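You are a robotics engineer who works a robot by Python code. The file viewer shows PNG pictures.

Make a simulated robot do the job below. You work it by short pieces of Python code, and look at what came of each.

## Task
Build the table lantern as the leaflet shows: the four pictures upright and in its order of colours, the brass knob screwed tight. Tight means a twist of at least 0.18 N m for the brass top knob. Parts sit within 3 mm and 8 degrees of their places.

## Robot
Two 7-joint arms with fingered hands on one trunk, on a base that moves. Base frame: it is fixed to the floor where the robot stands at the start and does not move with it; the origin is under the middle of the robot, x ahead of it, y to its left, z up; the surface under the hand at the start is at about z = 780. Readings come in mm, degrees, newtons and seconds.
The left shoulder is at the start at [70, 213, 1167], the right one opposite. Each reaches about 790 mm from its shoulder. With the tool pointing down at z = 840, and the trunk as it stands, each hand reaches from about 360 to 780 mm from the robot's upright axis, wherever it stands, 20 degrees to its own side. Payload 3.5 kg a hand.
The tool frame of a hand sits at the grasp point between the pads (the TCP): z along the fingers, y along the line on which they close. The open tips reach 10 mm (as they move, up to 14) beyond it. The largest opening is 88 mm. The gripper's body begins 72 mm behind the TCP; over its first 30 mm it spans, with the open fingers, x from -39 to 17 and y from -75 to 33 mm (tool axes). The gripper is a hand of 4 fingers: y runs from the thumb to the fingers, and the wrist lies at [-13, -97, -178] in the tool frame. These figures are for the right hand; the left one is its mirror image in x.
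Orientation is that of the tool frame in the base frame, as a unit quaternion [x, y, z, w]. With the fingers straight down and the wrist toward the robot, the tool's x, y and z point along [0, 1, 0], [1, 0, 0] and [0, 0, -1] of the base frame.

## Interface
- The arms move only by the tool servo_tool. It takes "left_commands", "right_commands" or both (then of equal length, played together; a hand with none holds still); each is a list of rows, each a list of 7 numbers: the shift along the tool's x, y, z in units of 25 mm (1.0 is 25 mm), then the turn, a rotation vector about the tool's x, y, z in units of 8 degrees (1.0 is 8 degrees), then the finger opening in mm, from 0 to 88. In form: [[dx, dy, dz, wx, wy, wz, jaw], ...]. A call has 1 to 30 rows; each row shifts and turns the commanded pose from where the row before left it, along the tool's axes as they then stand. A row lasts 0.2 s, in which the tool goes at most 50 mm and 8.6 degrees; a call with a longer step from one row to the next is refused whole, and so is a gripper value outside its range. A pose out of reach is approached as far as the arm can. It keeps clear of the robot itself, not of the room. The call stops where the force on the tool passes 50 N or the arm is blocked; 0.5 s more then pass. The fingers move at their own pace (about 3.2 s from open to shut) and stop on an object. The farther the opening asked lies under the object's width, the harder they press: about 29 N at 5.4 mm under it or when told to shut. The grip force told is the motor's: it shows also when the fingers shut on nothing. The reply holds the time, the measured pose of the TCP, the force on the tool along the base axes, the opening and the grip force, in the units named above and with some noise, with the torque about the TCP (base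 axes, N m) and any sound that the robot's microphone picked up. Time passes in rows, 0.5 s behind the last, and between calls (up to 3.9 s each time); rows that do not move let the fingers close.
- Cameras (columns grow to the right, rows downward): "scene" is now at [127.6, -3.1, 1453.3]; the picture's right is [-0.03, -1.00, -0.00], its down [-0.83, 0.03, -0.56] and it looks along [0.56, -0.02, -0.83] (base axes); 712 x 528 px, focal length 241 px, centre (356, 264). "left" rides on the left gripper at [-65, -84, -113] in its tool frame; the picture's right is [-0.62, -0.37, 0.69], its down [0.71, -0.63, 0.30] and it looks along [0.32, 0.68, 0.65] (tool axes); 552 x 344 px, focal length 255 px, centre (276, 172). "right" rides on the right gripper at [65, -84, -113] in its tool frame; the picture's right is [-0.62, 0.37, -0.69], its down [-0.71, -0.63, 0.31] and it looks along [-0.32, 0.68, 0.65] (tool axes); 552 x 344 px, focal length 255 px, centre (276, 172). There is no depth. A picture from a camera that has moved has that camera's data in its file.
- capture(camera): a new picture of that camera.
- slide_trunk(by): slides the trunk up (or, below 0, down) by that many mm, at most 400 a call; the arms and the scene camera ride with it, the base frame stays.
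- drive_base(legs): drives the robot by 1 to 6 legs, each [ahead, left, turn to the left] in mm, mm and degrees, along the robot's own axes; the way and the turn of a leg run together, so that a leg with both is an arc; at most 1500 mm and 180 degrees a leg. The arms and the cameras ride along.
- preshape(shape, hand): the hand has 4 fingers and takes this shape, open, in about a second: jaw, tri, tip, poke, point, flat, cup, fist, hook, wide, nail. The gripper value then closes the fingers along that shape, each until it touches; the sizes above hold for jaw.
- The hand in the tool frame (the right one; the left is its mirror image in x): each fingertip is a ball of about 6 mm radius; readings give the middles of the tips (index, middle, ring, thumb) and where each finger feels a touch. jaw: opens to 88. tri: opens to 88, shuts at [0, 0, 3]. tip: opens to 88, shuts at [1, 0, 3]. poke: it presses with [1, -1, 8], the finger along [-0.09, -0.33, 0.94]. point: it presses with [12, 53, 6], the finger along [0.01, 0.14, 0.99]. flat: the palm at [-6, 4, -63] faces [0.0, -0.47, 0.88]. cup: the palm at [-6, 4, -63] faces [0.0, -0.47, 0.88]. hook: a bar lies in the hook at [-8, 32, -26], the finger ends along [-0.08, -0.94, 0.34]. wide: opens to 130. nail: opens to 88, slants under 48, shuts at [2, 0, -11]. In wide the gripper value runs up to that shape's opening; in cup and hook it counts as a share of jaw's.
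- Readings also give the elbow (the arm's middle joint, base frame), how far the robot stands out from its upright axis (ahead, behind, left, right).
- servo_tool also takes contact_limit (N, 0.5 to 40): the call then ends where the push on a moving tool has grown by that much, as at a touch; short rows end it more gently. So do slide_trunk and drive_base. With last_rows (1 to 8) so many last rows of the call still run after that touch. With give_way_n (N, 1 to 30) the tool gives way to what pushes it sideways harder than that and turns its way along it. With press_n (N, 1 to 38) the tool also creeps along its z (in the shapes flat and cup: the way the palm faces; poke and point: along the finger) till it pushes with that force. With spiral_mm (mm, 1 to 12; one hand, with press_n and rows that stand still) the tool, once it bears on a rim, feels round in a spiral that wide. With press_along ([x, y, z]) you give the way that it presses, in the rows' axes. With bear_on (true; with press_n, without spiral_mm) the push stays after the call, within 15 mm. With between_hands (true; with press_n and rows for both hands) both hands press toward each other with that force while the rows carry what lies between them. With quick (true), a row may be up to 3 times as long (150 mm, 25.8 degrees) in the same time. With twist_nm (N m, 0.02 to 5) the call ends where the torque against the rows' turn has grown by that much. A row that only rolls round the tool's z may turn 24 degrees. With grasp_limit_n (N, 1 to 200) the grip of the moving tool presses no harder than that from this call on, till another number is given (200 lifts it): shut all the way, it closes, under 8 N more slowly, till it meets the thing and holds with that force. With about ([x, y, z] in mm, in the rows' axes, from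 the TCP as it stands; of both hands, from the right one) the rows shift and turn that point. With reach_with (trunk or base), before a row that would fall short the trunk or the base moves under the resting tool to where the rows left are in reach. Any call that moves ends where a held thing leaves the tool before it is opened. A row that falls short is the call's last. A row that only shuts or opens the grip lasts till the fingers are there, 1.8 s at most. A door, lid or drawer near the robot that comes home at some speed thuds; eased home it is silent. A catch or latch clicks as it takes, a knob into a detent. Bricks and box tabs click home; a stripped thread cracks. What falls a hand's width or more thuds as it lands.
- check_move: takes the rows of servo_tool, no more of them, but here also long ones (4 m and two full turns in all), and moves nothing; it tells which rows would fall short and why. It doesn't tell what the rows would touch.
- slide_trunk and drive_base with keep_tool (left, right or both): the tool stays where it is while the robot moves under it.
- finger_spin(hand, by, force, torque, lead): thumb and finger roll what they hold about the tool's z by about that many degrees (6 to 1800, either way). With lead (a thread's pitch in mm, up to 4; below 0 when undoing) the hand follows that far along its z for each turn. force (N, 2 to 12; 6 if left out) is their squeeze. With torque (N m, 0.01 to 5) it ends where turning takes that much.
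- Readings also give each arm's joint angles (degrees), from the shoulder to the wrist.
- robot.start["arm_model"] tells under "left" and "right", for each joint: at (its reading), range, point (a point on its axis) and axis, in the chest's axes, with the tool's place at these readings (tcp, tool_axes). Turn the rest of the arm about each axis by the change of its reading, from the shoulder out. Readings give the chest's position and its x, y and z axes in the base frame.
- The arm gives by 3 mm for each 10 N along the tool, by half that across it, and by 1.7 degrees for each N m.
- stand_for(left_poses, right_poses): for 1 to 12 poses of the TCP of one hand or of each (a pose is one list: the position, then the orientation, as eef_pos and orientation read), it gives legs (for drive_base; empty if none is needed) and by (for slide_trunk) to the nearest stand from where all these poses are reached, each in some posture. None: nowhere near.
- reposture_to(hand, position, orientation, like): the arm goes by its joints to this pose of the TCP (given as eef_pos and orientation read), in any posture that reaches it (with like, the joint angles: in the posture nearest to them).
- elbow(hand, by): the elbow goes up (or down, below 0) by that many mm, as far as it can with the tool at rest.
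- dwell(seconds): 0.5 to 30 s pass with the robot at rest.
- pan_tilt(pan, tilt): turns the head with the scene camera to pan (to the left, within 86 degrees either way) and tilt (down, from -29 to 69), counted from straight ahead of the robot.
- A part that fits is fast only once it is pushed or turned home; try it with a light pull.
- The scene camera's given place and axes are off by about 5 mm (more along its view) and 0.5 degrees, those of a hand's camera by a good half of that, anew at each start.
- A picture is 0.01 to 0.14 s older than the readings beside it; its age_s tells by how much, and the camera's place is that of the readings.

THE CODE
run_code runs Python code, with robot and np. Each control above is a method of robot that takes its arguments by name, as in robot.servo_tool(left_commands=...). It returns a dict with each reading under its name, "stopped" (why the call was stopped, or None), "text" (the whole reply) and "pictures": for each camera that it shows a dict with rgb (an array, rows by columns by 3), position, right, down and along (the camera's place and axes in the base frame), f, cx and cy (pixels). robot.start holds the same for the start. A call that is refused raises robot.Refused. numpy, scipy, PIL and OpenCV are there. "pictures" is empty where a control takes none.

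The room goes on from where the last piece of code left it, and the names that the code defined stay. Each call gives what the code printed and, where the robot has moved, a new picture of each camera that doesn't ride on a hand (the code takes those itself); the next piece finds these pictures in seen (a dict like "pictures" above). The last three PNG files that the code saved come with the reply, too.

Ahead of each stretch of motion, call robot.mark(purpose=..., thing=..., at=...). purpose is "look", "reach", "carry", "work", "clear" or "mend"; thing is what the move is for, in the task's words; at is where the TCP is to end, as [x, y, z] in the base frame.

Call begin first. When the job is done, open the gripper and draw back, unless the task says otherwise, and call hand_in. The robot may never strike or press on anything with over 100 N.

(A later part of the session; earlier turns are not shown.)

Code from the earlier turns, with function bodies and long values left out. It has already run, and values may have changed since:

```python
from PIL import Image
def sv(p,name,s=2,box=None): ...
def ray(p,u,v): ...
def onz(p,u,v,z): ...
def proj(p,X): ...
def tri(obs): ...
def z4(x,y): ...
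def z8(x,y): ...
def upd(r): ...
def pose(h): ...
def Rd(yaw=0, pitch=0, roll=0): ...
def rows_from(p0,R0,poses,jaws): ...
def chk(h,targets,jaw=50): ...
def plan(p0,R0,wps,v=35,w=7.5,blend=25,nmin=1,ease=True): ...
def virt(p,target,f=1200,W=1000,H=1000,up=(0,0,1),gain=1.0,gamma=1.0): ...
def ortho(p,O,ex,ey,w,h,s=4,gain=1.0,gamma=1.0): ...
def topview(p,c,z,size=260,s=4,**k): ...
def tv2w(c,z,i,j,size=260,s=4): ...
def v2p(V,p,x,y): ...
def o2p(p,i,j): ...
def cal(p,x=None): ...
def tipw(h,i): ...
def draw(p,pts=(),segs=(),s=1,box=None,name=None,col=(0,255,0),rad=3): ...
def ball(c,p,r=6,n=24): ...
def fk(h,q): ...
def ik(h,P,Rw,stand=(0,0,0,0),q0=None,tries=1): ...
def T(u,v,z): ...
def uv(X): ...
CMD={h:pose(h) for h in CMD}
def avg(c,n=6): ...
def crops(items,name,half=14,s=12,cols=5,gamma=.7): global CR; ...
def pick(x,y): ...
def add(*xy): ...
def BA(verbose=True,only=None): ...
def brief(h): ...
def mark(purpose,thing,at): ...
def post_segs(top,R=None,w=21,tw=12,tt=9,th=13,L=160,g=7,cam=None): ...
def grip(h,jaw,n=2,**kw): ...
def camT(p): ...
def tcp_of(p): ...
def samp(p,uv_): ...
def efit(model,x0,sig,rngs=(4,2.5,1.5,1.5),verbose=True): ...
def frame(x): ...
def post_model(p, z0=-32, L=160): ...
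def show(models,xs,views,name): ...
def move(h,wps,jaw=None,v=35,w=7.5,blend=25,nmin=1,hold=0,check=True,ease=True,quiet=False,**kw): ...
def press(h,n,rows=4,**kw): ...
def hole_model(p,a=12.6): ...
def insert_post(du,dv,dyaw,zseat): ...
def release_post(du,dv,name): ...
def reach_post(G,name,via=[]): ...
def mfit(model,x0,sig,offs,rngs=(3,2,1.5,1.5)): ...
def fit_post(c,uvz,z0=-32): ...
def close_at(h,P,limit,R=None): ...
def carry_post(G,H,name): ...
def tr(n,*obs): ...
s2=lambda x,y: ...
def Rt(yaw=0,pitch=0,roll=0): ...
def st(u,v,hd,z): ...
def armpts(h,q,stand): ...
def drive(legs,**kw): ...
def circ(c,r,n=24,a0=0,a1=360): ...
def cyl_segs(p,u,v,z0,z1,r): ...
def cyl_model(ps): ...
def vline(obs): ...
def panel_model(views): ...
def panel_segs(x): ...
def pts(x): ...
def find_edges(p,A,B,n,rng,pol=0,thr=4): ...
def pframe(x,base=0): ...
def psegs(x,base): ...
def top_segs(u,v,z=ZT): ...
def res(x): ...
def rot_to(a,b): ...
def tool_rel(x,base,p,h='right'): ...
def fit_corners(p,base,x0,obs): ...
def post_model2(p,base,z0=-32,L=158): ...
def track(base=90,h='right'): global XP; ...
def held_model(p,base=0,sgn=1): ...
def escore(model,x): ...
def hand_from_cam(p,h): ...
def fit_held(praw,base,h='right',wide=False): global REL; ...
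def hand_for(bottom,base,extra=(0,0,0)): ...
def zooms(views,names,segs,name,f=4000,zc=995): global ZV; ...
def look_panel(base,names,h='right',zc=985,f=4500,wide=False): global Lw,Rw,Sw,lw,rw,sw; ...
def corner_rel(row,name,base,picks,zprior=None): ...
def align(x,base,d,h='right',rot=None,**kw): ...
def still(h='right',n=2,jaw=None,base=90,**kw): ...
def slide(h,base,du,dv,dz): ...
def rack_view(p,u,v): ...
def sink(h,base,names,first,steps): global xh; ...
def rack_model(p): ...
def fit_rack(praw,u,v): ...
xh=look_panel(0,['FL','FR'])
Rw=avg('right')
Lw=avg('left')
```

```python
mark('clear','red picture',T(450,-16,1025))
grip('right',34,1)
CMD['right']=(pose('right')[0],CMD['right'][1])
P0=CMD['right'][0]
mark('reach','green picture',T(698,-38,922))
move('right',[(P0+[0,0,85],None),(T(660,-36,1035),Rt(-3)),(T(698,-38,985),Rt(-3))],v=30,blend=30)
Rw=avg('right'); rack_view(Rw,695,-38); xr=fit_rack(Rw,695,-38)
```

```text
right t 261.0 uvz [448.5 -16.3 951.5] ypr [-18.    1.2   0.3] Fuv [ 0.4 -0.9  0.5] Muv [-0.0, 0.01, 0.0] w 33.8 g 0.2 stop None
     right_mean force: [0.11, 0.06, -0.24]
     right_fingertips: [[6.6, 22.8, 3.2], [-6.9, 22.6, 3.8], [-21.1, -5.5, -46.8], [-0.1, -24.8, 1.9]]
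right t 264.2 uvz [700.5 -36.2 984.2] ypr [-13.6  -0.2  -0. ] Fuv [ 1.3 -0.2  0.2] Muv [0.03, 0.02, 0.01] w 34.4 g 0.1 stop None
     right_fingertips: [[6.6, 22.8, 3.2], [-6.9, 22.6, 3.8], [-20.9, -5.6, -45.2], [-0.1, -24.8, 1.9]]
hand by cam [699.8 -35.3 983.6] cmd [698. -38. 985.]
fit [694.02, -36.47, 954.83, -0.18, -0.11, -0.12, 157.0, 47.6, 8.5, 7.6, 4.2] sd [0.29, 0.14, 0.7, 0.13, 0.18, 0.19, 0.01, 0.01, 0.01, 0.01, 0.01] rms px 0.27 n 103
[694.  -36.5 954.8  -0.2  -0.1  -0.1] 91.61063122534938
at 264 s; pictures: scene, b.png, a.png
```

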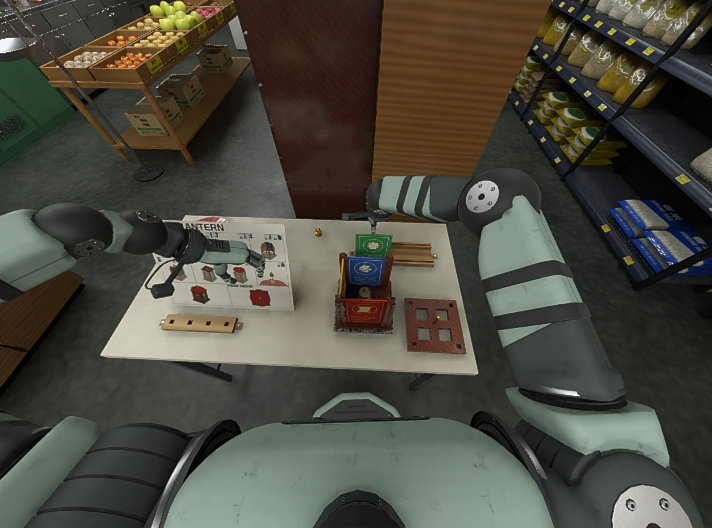

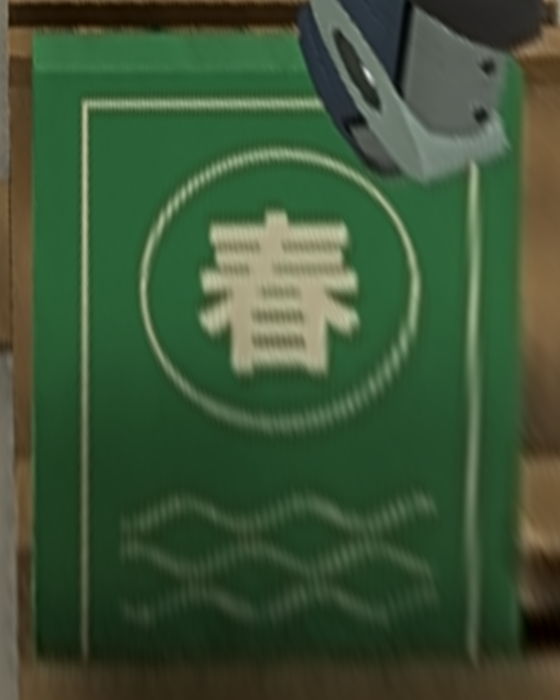

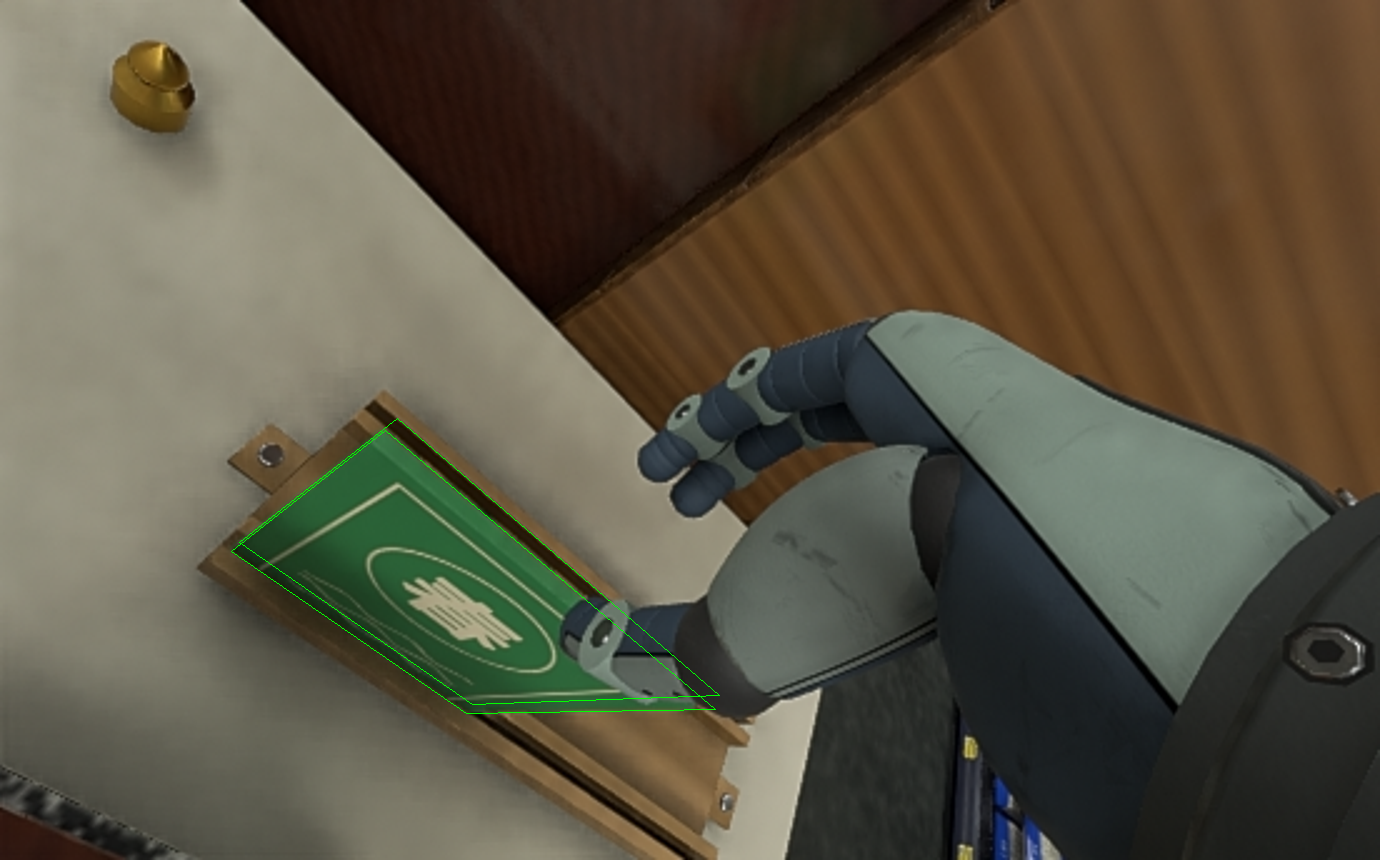

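```python
Rk1=Rw; Sk1=avg('scene')
Pg=CMD['right'][0]+T(-2.3,-1.2,-62.5)
r=move('right',[(Pg,None)],v=20,quiet=True)
close_at('right',Pg,5)
mark('carry','green picture',T(516,-81,950))
r=move('right',[(Pg+[0,0,28],None)],v=8,contact_limit=4)
REL=(np.array([0,-4,-25.]),np.array([0,0,6.]))
Rw=avg('right'); xh=fit_held(Rw,0,wide=True)
draw(cal(Rw),segs=psegs(xh,0),s=2.5,name='a.png');
```

```text
right t 268.2 uvz [697.9 -38.6 921. ] ypr [-13.6  -0.1  -0.1] Fuv [-0.1 -0.2  0. ] Muv [-0.01, 0.02, 0.0] w 1.1 g 5.0 stop None
     right_mean force: [0.12, 0.04, 0.09]
     right_fingertips: [[7.5, 4.1, 3.2], [-7.6, 4.0, 3.9], [-21.8, -6.6, -52.3], [0.2, -9.9, 3.6]]
     right_touch: [[7.5, -0.8, 2.8], [-6.6, -0.6, 4.0], -, [-0.2, -6.7, 1.6]]
right t 270.0 uvz [697.4 -37.8 949.3] ypr [-13.9   0.   -0.2] Fuv [-0.6  0.4 -0.1] Muv [-0.02, 0.02, -0.02] w 0.0 g 5.1 stop None
     right_fingertips: [[7.5, 4.1, 3.2], [-7.6, 4.0, 3.9], [-21.0, -4.9, -54.2], [0.2, -9.9, 3.6]]
     right_touch: [[6.6, 0.0, 2.5], [-6.7, -0.9, 3.4], -, [0.2, -4.8, 3.4]]
fit [692.83, -35.5, 975.38, 0.93, 1.01, -4.94, 157.0, 47.61, 8.5, 7.6, 4.2] sd [0.16, 0.08, 0.22, 0.06, 0.05, 0.11, 0.01, 0.01, 0.01, 0.01, 0.01] rms px 0.3 n 141
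in hand (array([  0.6,  -5.3, -26.1]), array([ 1. ,  0.9, -2.1])) score 127 
bottom corners [695.4  26.9 819.4] [685.  -92.6 817.5]
at 270 s; pictures: scene, a.png
```

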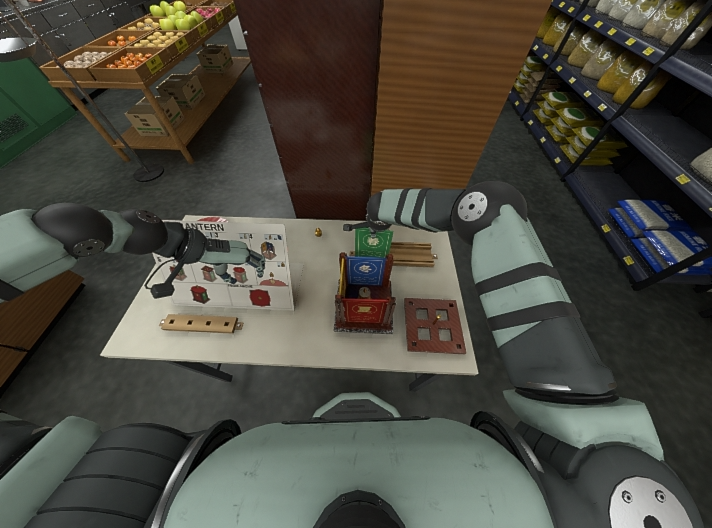

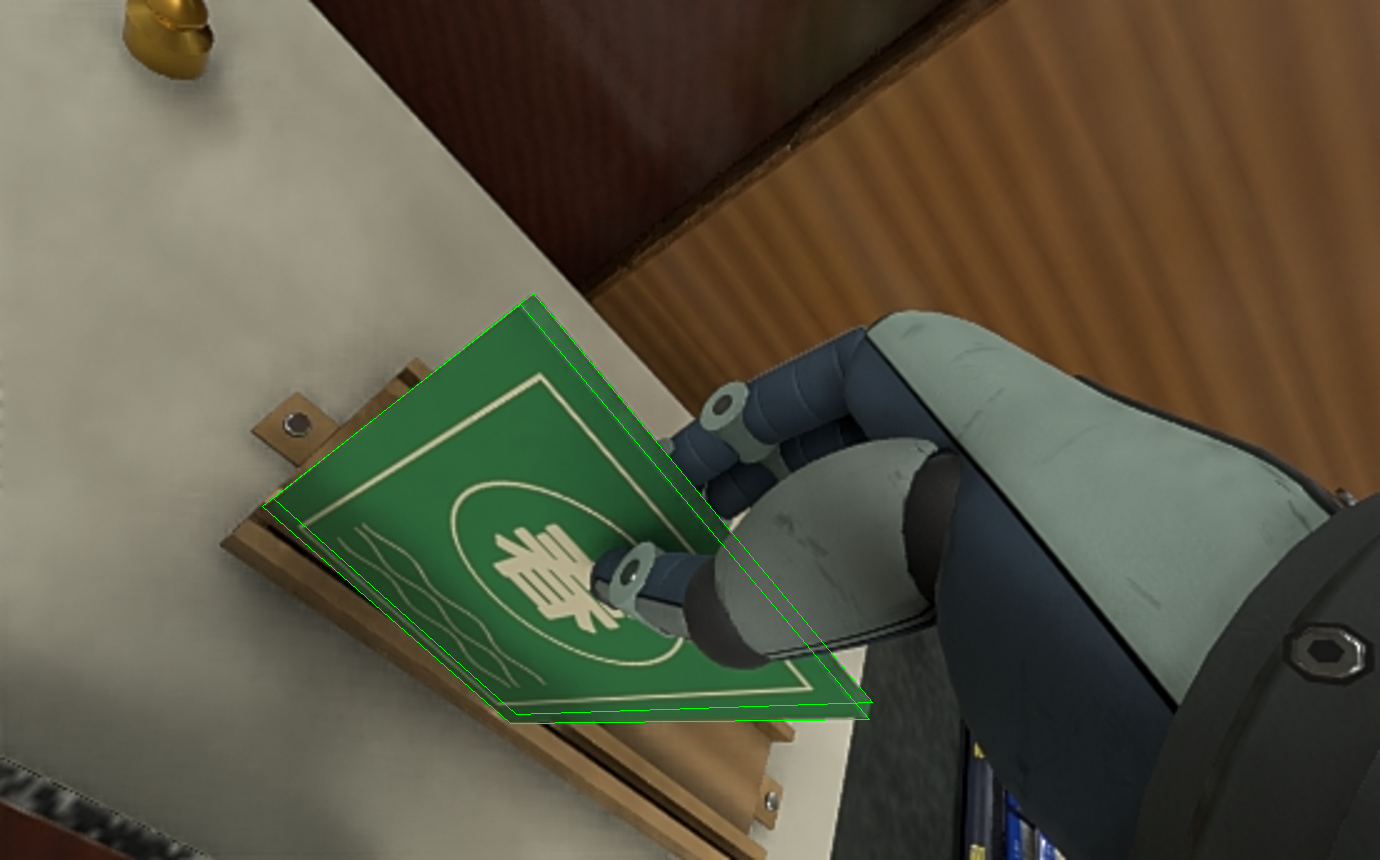

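```python
P,Q=hand_for(T(516.3,-84.5,999),90)
off=CMD['right'][0]-pose('right')[0]; print(uv(P),uv(off))
P=P+0.6*off
r=move('right',[(T(697,-42,985),Rt(5)),(T(675,-75,1152),Rt(55)),(P+[0,0,16],Q),(P,Q)],v=28,blend=30)
xh=look_panel(90,['FR','BR'],wide=True)
Image.fromarray(np.hstack([np.vstack([np.array(draw(v_)) for v_ in col]) for col in ZV])).save('b.png')
```

```text
[ 517.1  -78.8 1130. ] [-1.7 -1.4  1.2]
right t 273.6 uvz [ 516.5  -78.8 1129.8] ypr [81.2  0.9 -0.7] Fuv [ 0.6  0.3 -0.6] Muv [-0.03, -0.01, -0.03] w 1.6 g 5.2 stop None
     right_fingertips: [[7.3, 4.9, 2.4], [-6.7, 3.0, 4.4], [-21.5, -3.7, -53.7], [0.0, -10.3, 2.1]]
     right_touch: [[6.6, 0.4, 3.4], [-7.4, -1.5, 3.2], -, [0.2, -5.9, 3.4]]
fit [515.13, -86.47, 1156.21, -1.44, 1.5, -3.11, 157.0, 47.6, 8.5, 7.6, 4.2] sd [0.08, 0.14, 0.19, 0.06, 0.05, 0.1, 0.01, 0.01, 0.01, 0.01, 0.01] rms px 0.25 n 143
in hand (array([  1.4,  -4.9, -26.5]), array([-0.5,  2.3, -4.9])) score 131 
bottom corners [459.1 -87.4 997.8] [ 578.8  -93.9 1000.9]
at 274 s; pictures: scene, a.png, b.png
```

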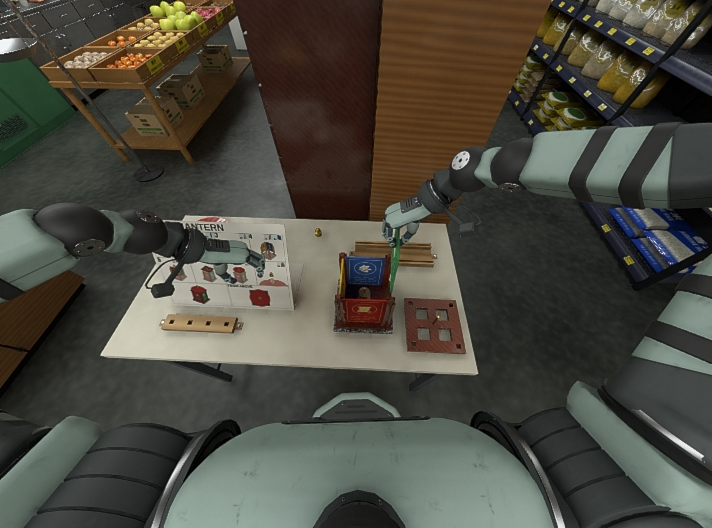

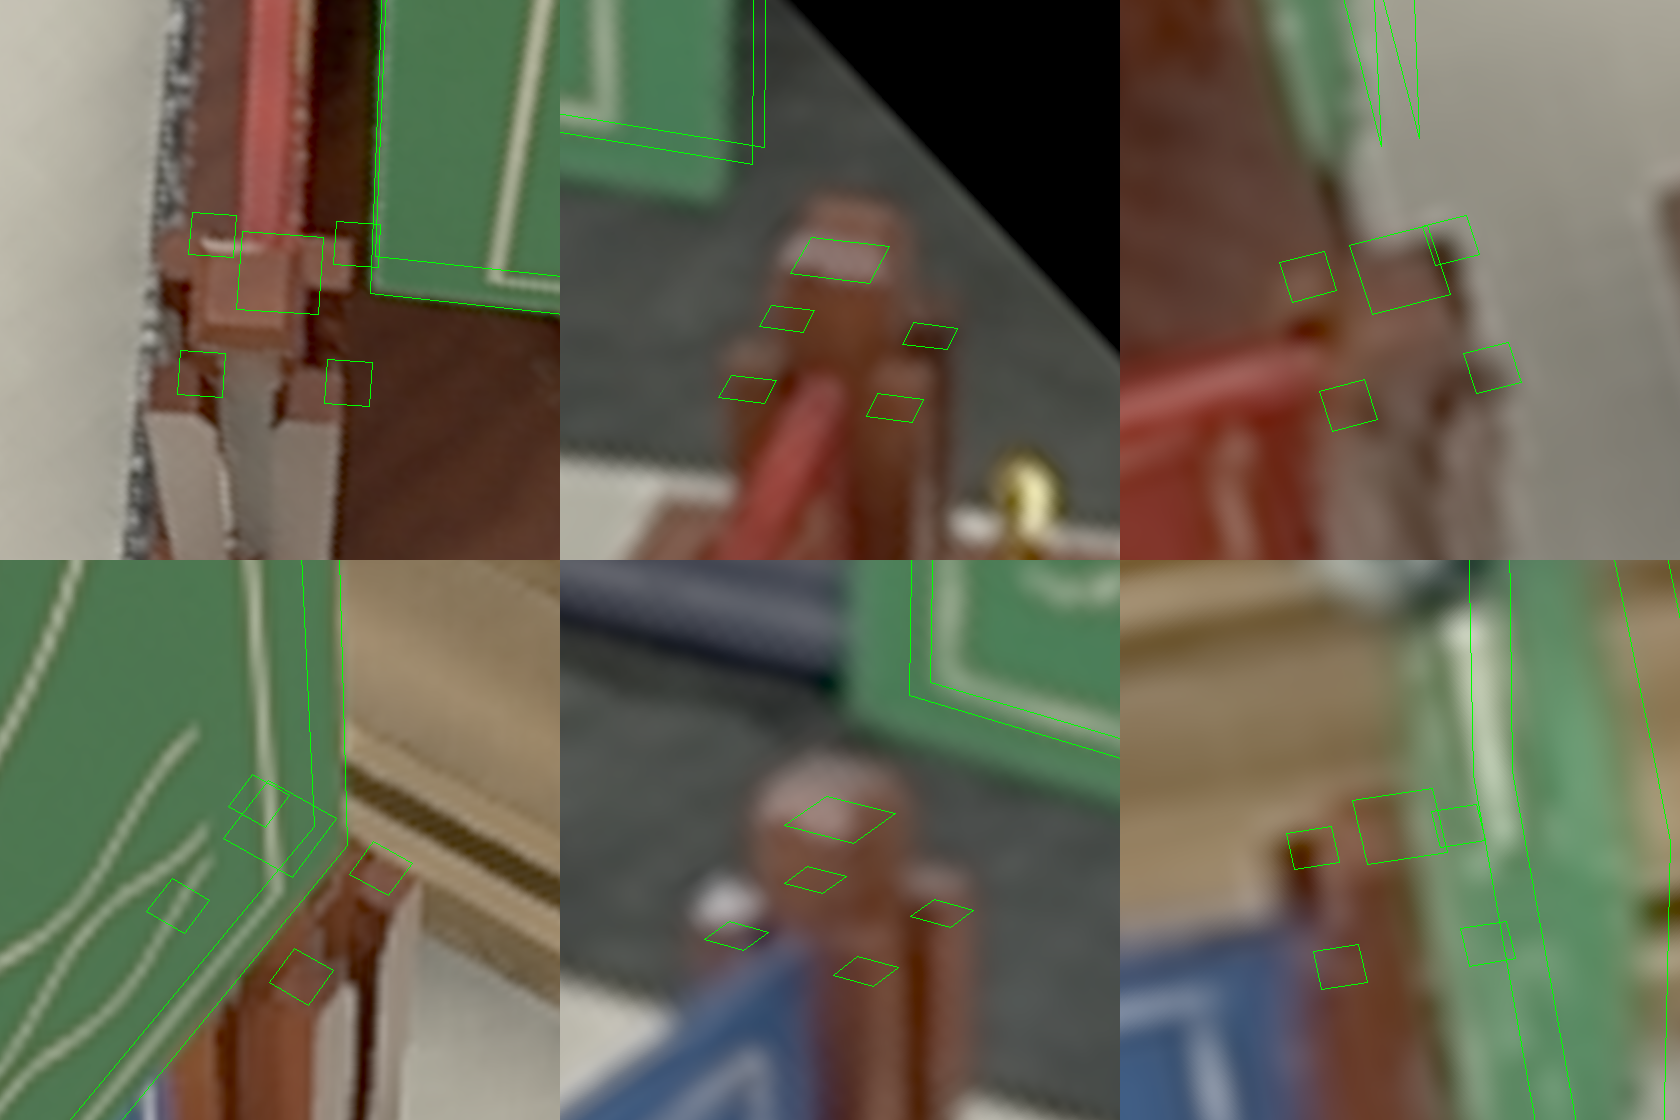

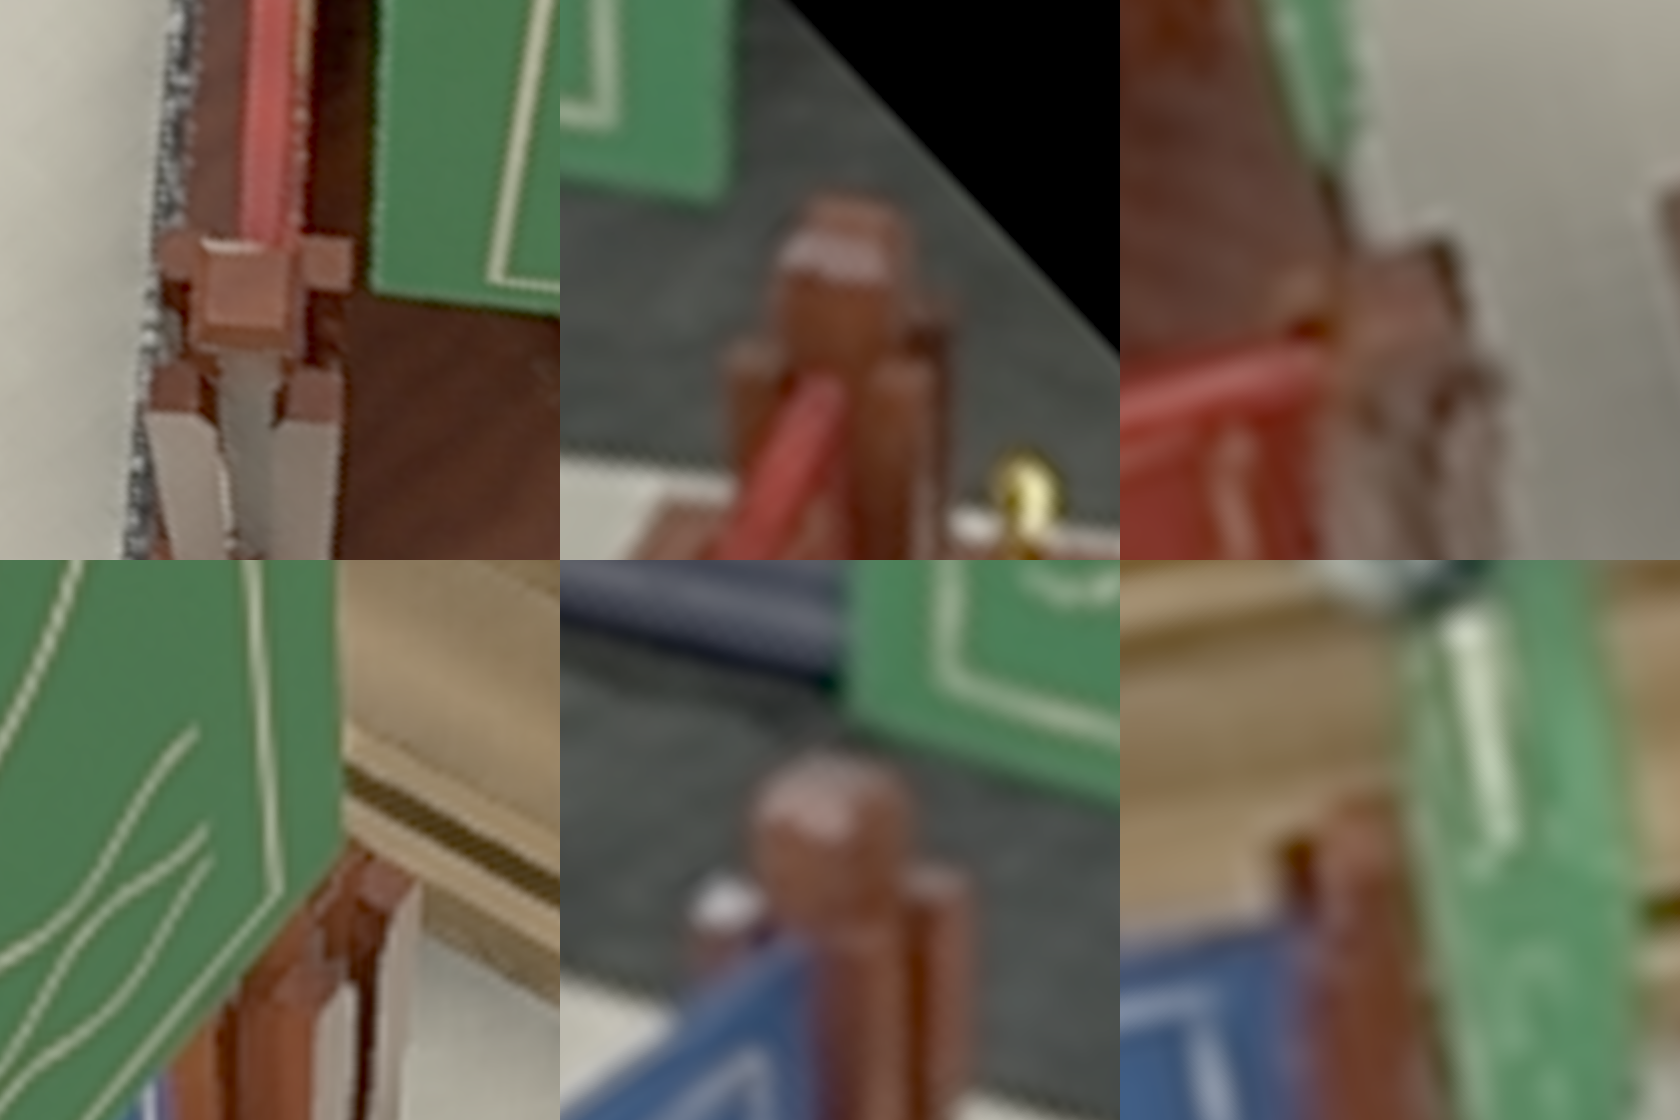

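```python
a=corner_rel(0,'FR',90,[(0,(-32,16),(371,292),-1,'xy',3),(1,(8,-35),(722,205),1,'xy',5),(2,(-8,10),(1335,168),0,'xy',8)])
b=corner_rel(1,'BR',90,[(0,(3,10),(347,845),-1,'xy',4),(1,(-5,-33),(845,715),1,'xy',5),(2,(-10,0),(1408,760),1,'x',8)])
```

```text
FR corner - tenon top (u,v,z) [13.5  1.9  2.7] [ 0.1 -0.3 -0.2  0.1  0.9  0.2]
BR corner - tenon top (u,v,z) [ 0.3 -5.8  6.5] [-0.2 -1.5  0.9  1.1  1.8  0. ]
at 274 s; pictures: none, as the robot has not moved
```

```python
r=align(xh,90,(-6.5,2.2,-1),rot=(-1.5,1.5,-3.3),v=4,contact_limit=1.5)
xh=look_panel(90,['FR','BR'])
def clean(): Image.fromarray(np.hstack([np.vstack([np.array(draw(v_)) for v_ in col]) for col in ZV])).save('b.png')
clean()
```

```text
right t 275.0 uvz [ 516.   -79.9 1128.7] ypr [84.4  2.5  0.2] Fuv [-0.3 -0.7 -1.1] Muv [0.02, -0.01, 0.02] w 1.6 g 4.9 stop None
     right_fingertips: [[7.3, 4.9, 2.4], [-6.7, 3.0, 4.4], [-21.5, -3.7, -53.7], [0.0, -10.3, 2.1]]
     right_touch: [[7.4, -0.3, 2.3], [-7.0, -0.6, 2.7], -, [0.6, -6.0, 2.8]]
fit [512.5, -86.71, 1155.15, -0.79, -0.44, 0.49, 157.0, 47.61, 8.5, 7.6, 4.2] sd [0.08, 0.16, 0.19, 0.06, 0.05, 0.1, 0.01, 0.01, 0.01, 0.01, 0.01] rms px 0.33 n 143
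in hand (array([  1.5,  -4.9, -26.4]), array([-1. ,  2.2, -4.9])) score 127 
bottom corners [454.7 -86.  997.3] [574.6 -85.  999. ]
at 275 s; pictures: scene, a.png, b.png
```

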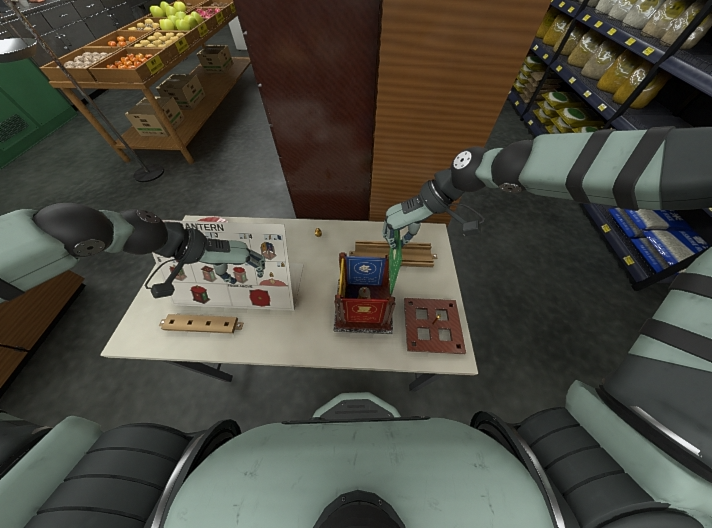

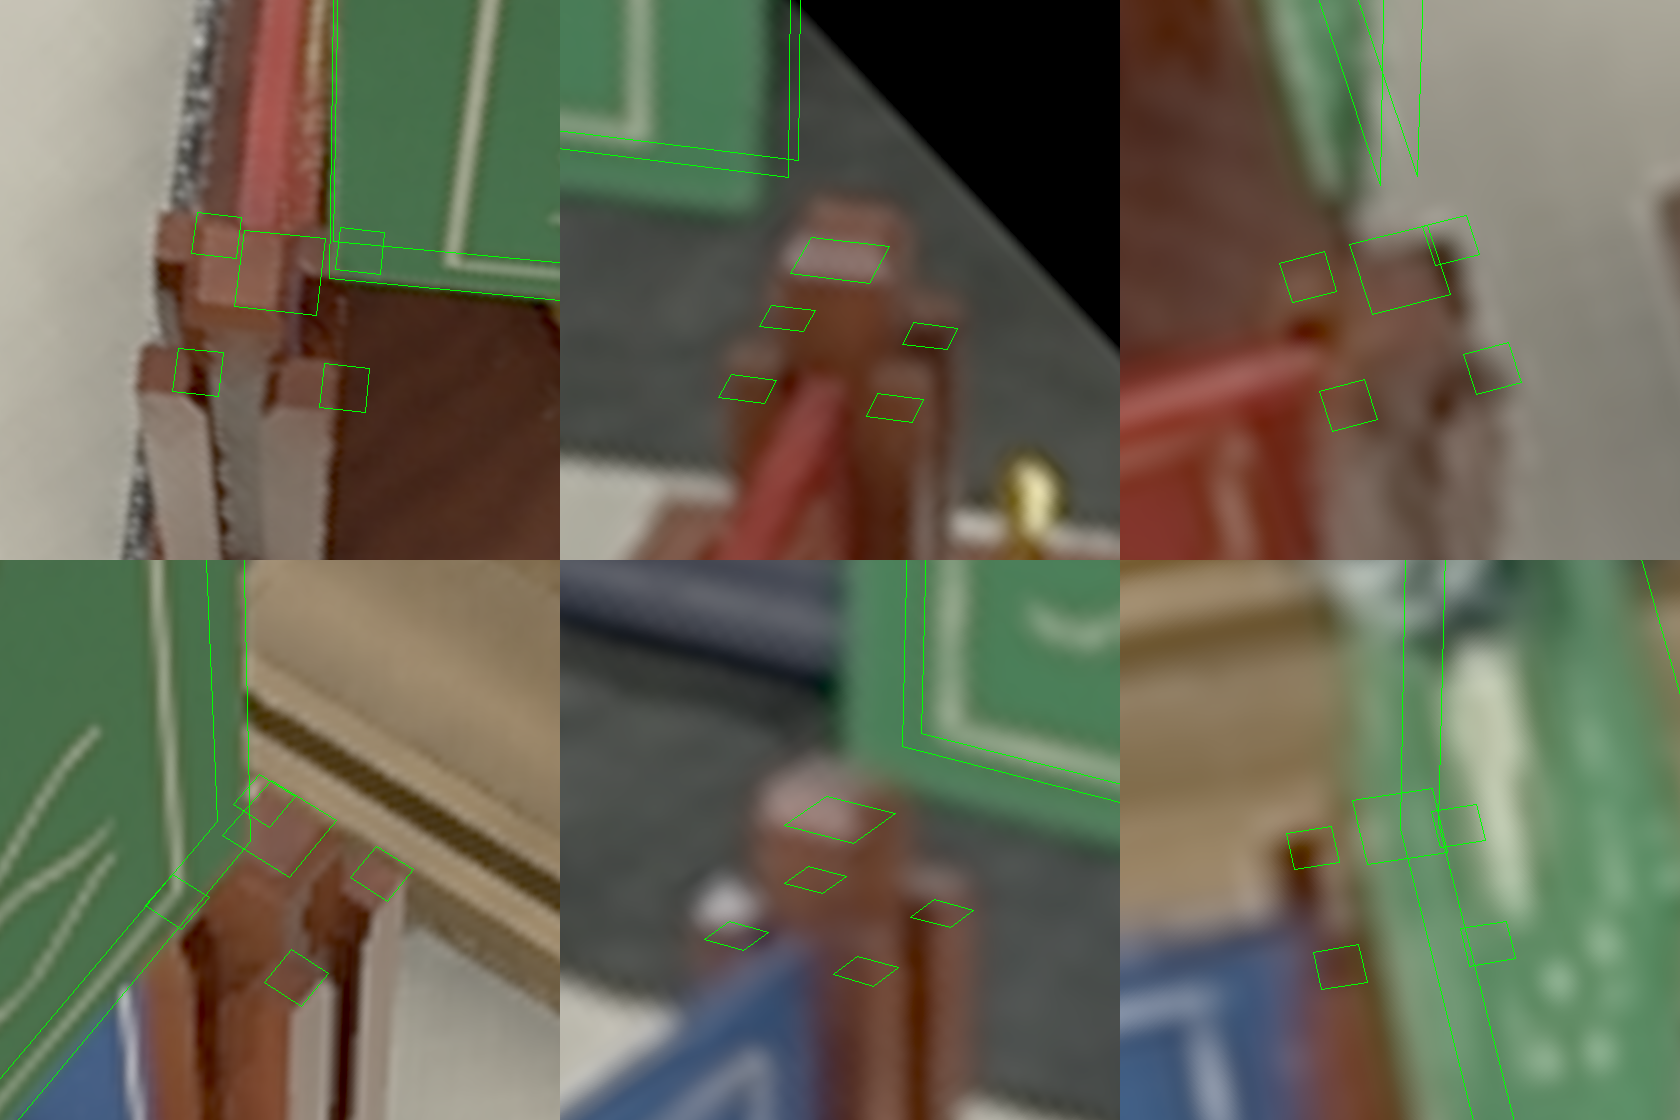

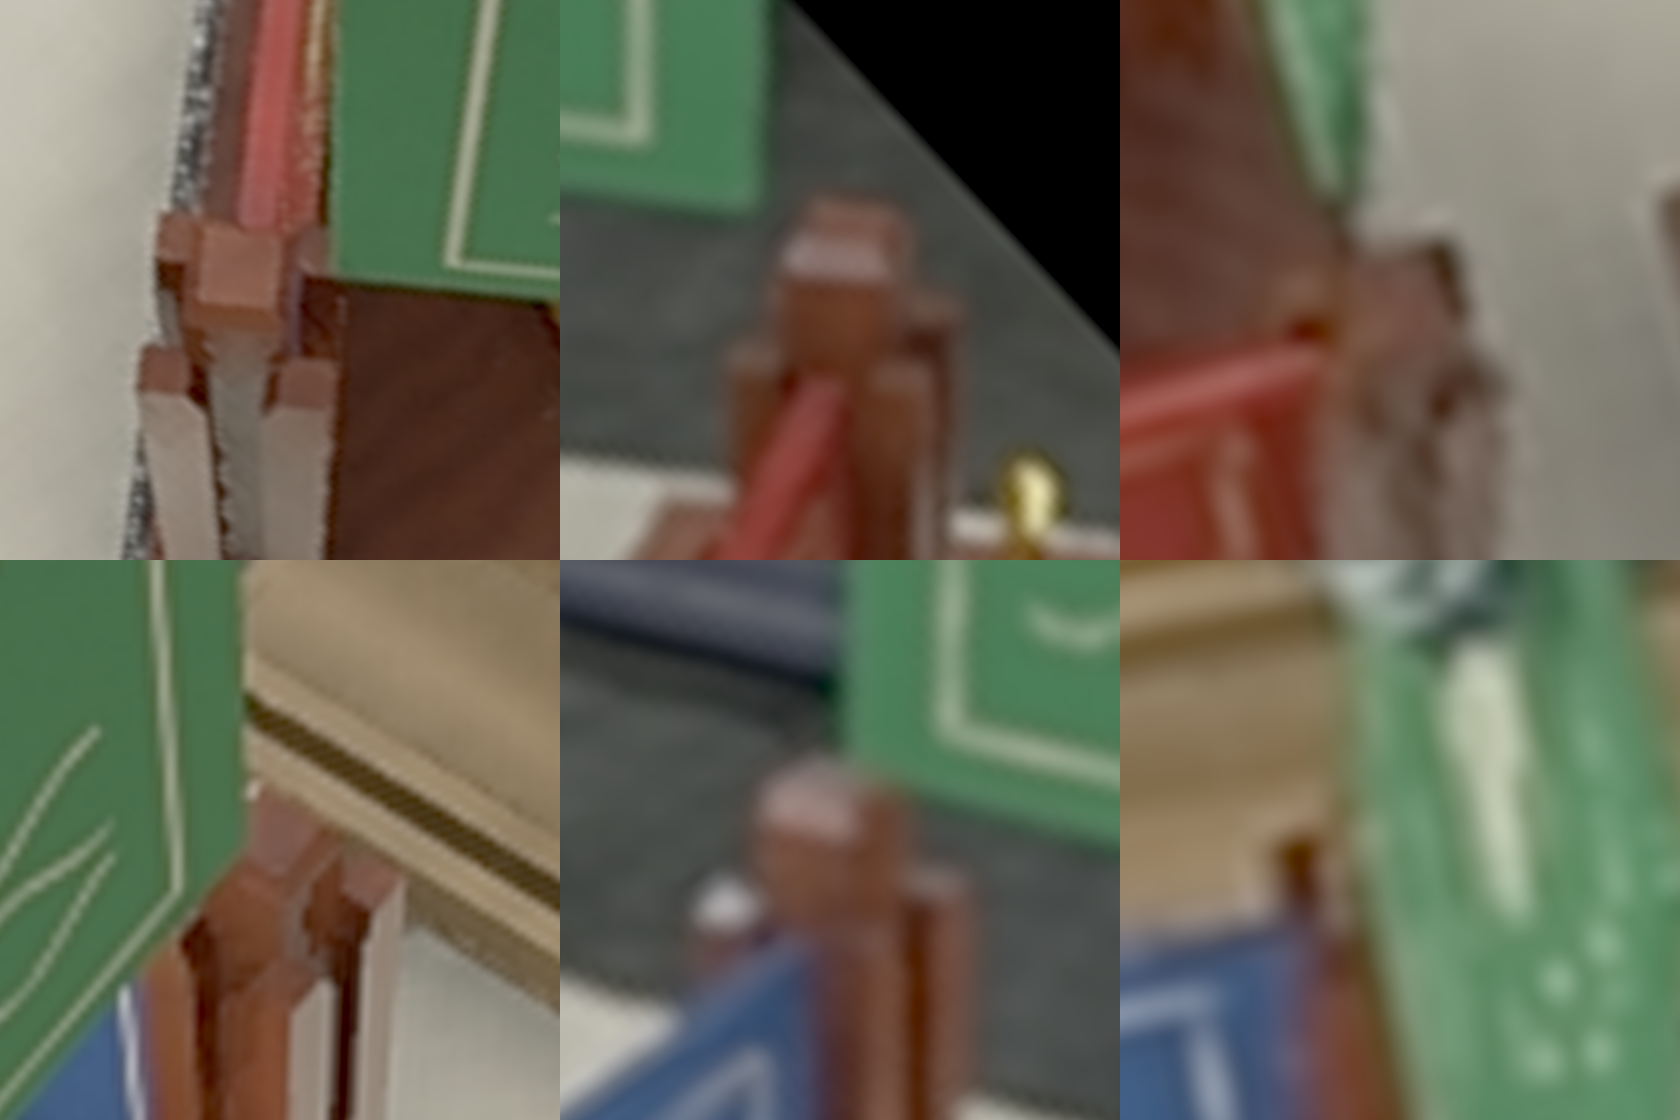

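```python
a=corner_rel(0,'FR',90,[(0,(-38,-4),(330,278),-1,'xy',3),(1,(10,-33),(757,216),1,'xy',5),(2,(-5,10),(1342,205),0,'xy',8)])
b=corner_rel(1,'BR',90,[(0,(-4,0),(250,842),-1,'xy',4),(1,(-3,-33),(842,757),1,'xy',5),(2,(-10,0),(1352,820),1,'x',8)])
```

```text
FR corner - tenon top (u,v,z) [9.7 1.7 1.7] [ 0.  -0.6 -0.2  0.5  1.8 -0.4]
BR corner - tenon top (u,v,z) [-4.6  2.   5.3] [ 0.4 -2.4  2.2  1.8  1.1  0. ]
at 275 s; pictures: none, as the robot has not moved
```

```python
r=align(xh,90,(-2.3,-1.7,-0.5),rot=(-0.9,-0.3,0.3),v=4,contact_limit=1.5,quiet=True)
ok=sink('right',90,['FR','BR'],(0,0),[10]); clean()
```

```text
fit [511.7, -83.9, 1144.19, 0.05, 0.17, -0.08, 157.0, 47.6, 8.5, 7.6, 4.2] sd [0.08, 0.15, 0.19, 0.06, 0.05, 0.1, 0.01, 0.01, 0.01, 0.01, 0.01] rms px 0.3 n 143
in hand (array([  1.6,  -4.8, -26.4]), array([-1.1,  2.2, -5. ])) score 127 
bottom corners [451.6 -84.3 987.3] [571.6 -84.5 987.1]
right t 277.1 uvz [ 514.4  -78.7 1118.7] ypr [84.   2.1  1.1] Fuv [ 0.1  0.6 -0.6] Muv [-0.01, 0.01, -0.04] w 1.5 g 5.1 stop None
     right_fingertips: [[7.3, 4.9, 2.4], [-6.7, 3.0, 4.4], [-21.5, -3.7, -53.7], [0.0, -10.3, 2.1]]
     right_touch: [[6.1, 0.0, 2.9], [-6.9, -1.0, 4.5], -, [-0.7, -4.9, 2.8]]
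at 277 s; pictures: scene, a.png, b.png
```

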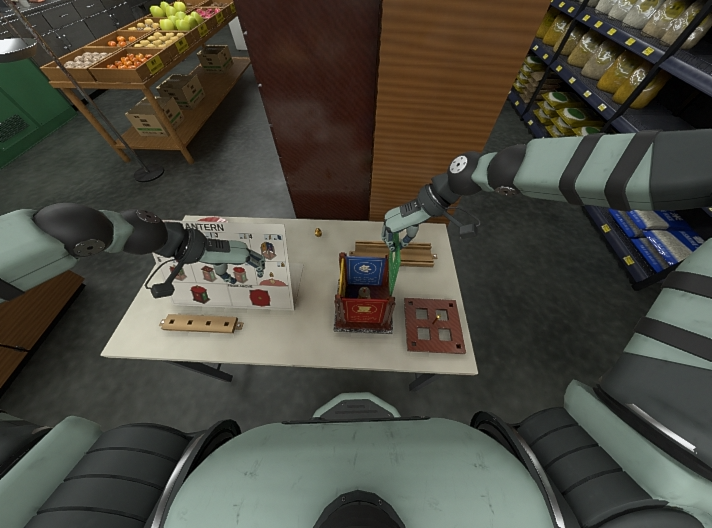

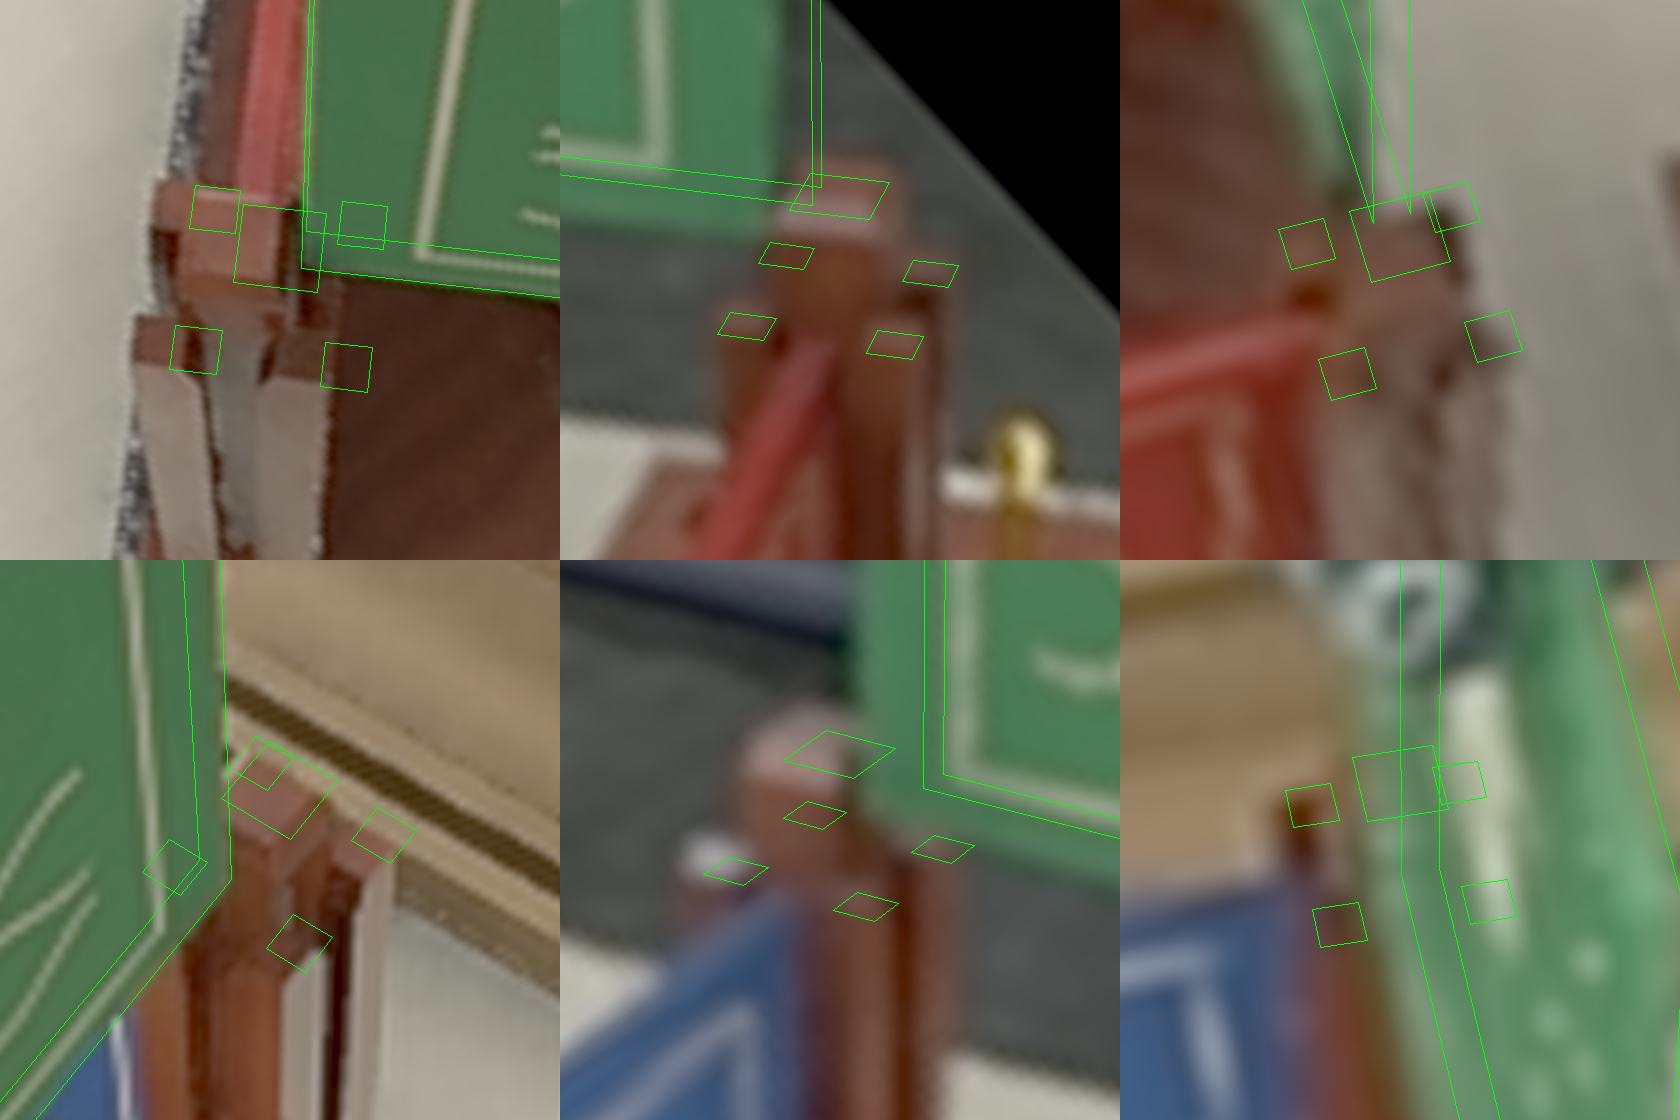

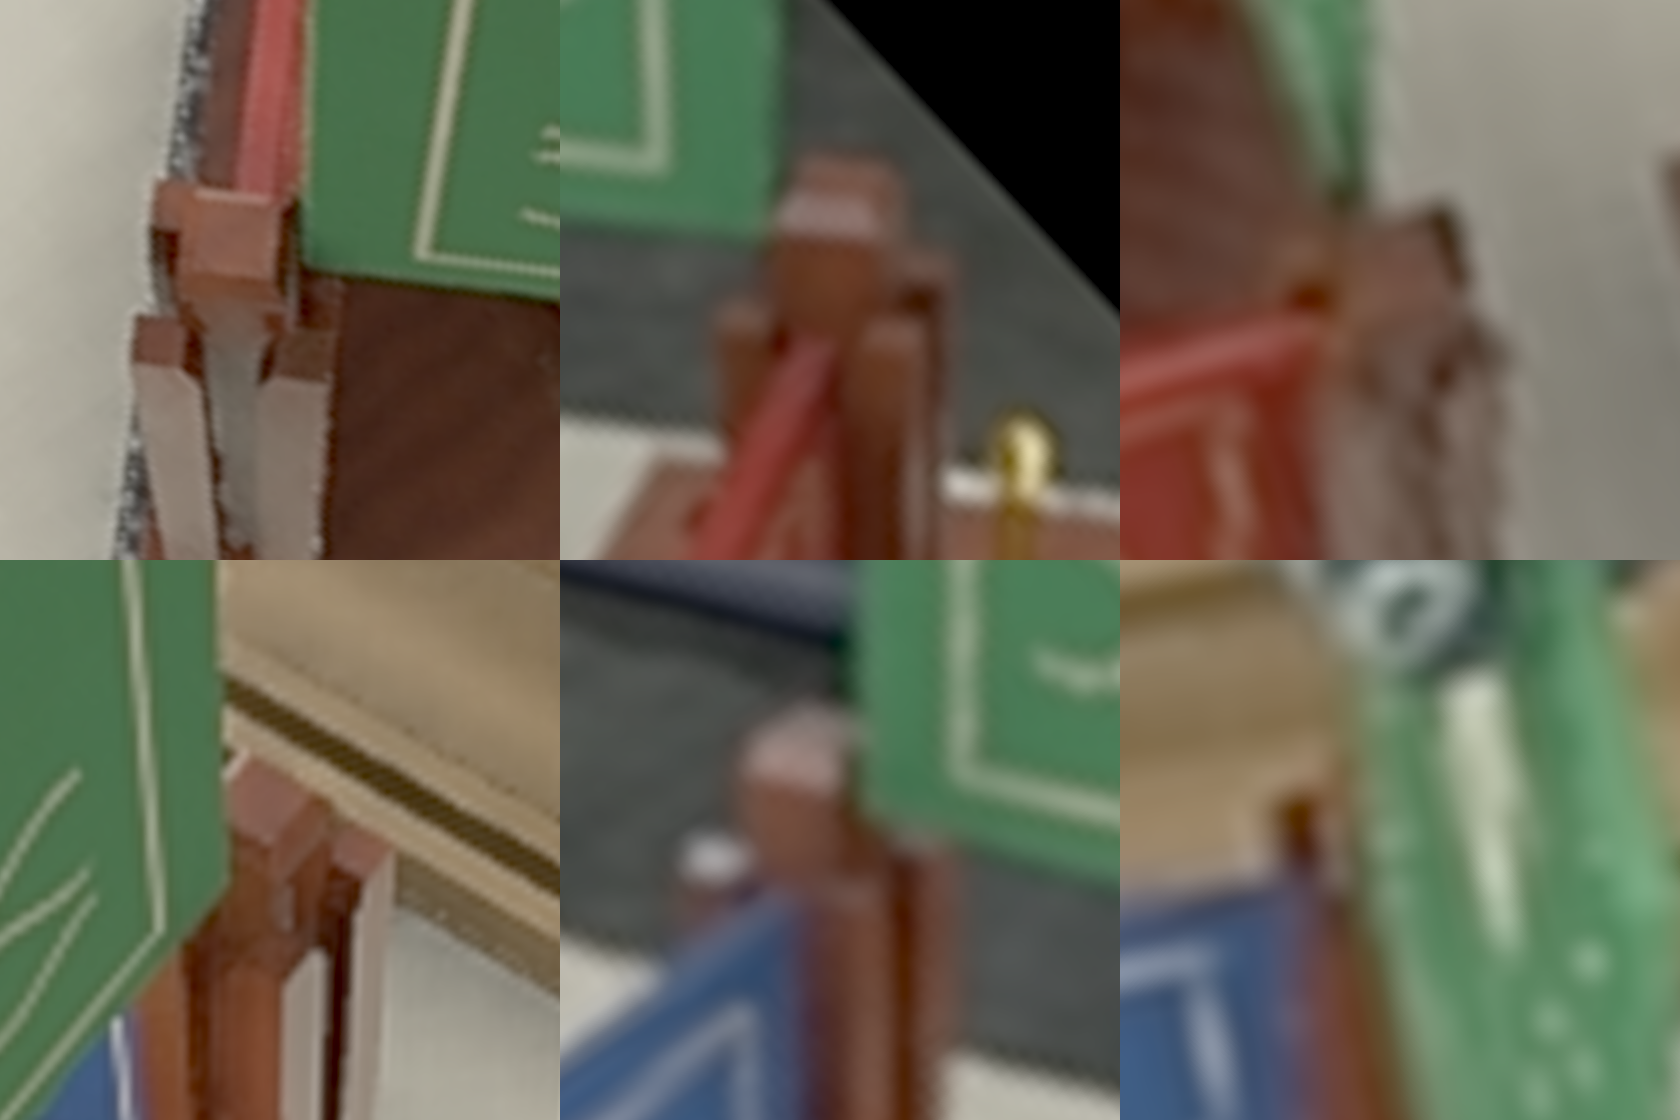

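```python
a=corner_rel(0,'FR',90,[(0,(-43,-10),(302,268),-1,'xy',3),(1,(3,-15),(780,243),1,'xy',5),(2,(-5,10),(1345,230),0,'x',8)])
b=corner_rel(1,'BR',90,[(0,(-20,17),(231,880),-1,'xy',4),(1,(-15,-15),(862,812),1,'xy',5),(2,(-10,0),(1358,860),1,'x',8)])
```

```text
FR corner - tenon top (u,v,z) [ 7.   2.  -6.7] [-0.6 -0.5 -1.5  0.3  1.9 -0. ]
BR corner - tenon top (u,v,z) [-6.6  1.6 -5.7] [-0.5 -0.  -0.5  0.   1.3  0. ]
at 277 s; pictures: none, as the robot has not moved
```

```python
ok=sink('right',90,['FR','BR'],(0,-1.6),[15,18]); clean()
```

```text
fit [516.76, -86.79, 1129.73, 7.79, 1.46, 1.38, 157.0, 47.6, 8.5, 7.6, 4.2] sd [0.12, 0.19, 0.21, 0.1, 0.06, 0.1, 0.01, 0.01, 0.01, 0.01, 0.01] rms px 0.54 n 137
in hand (array([ -2.4,  -3.9, -25.8]), array([ 6.7,  3.1, -3.7])) score 110 
bottom corners [436.1 -92.4 982.4] [555.  -89.7 966.1]
right t 278.6 uvz [ 513.6  -80.4 1102.2] ypr [84.   2.1  1.1] Fuv [ 0.1 -0.8 -0.9] Muv [0.03, 0.03, 0.01] w 1.6 g 5.0 stop None
     right_fingertips: [[7.3, 4.9, 2.4], [-8.3, 4.7, 4.6], [-21.5, -3.7, -53.7], [0.0, -10.3, 2.1]]
     right_touch: [[6.3, -0.1, 3.2], [-7.6, -1.8, 4.0], -, [0.1, -4.9, 3.4]]
halt after step 0
at 279 s; pictures: scene, a.png, b.png
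```

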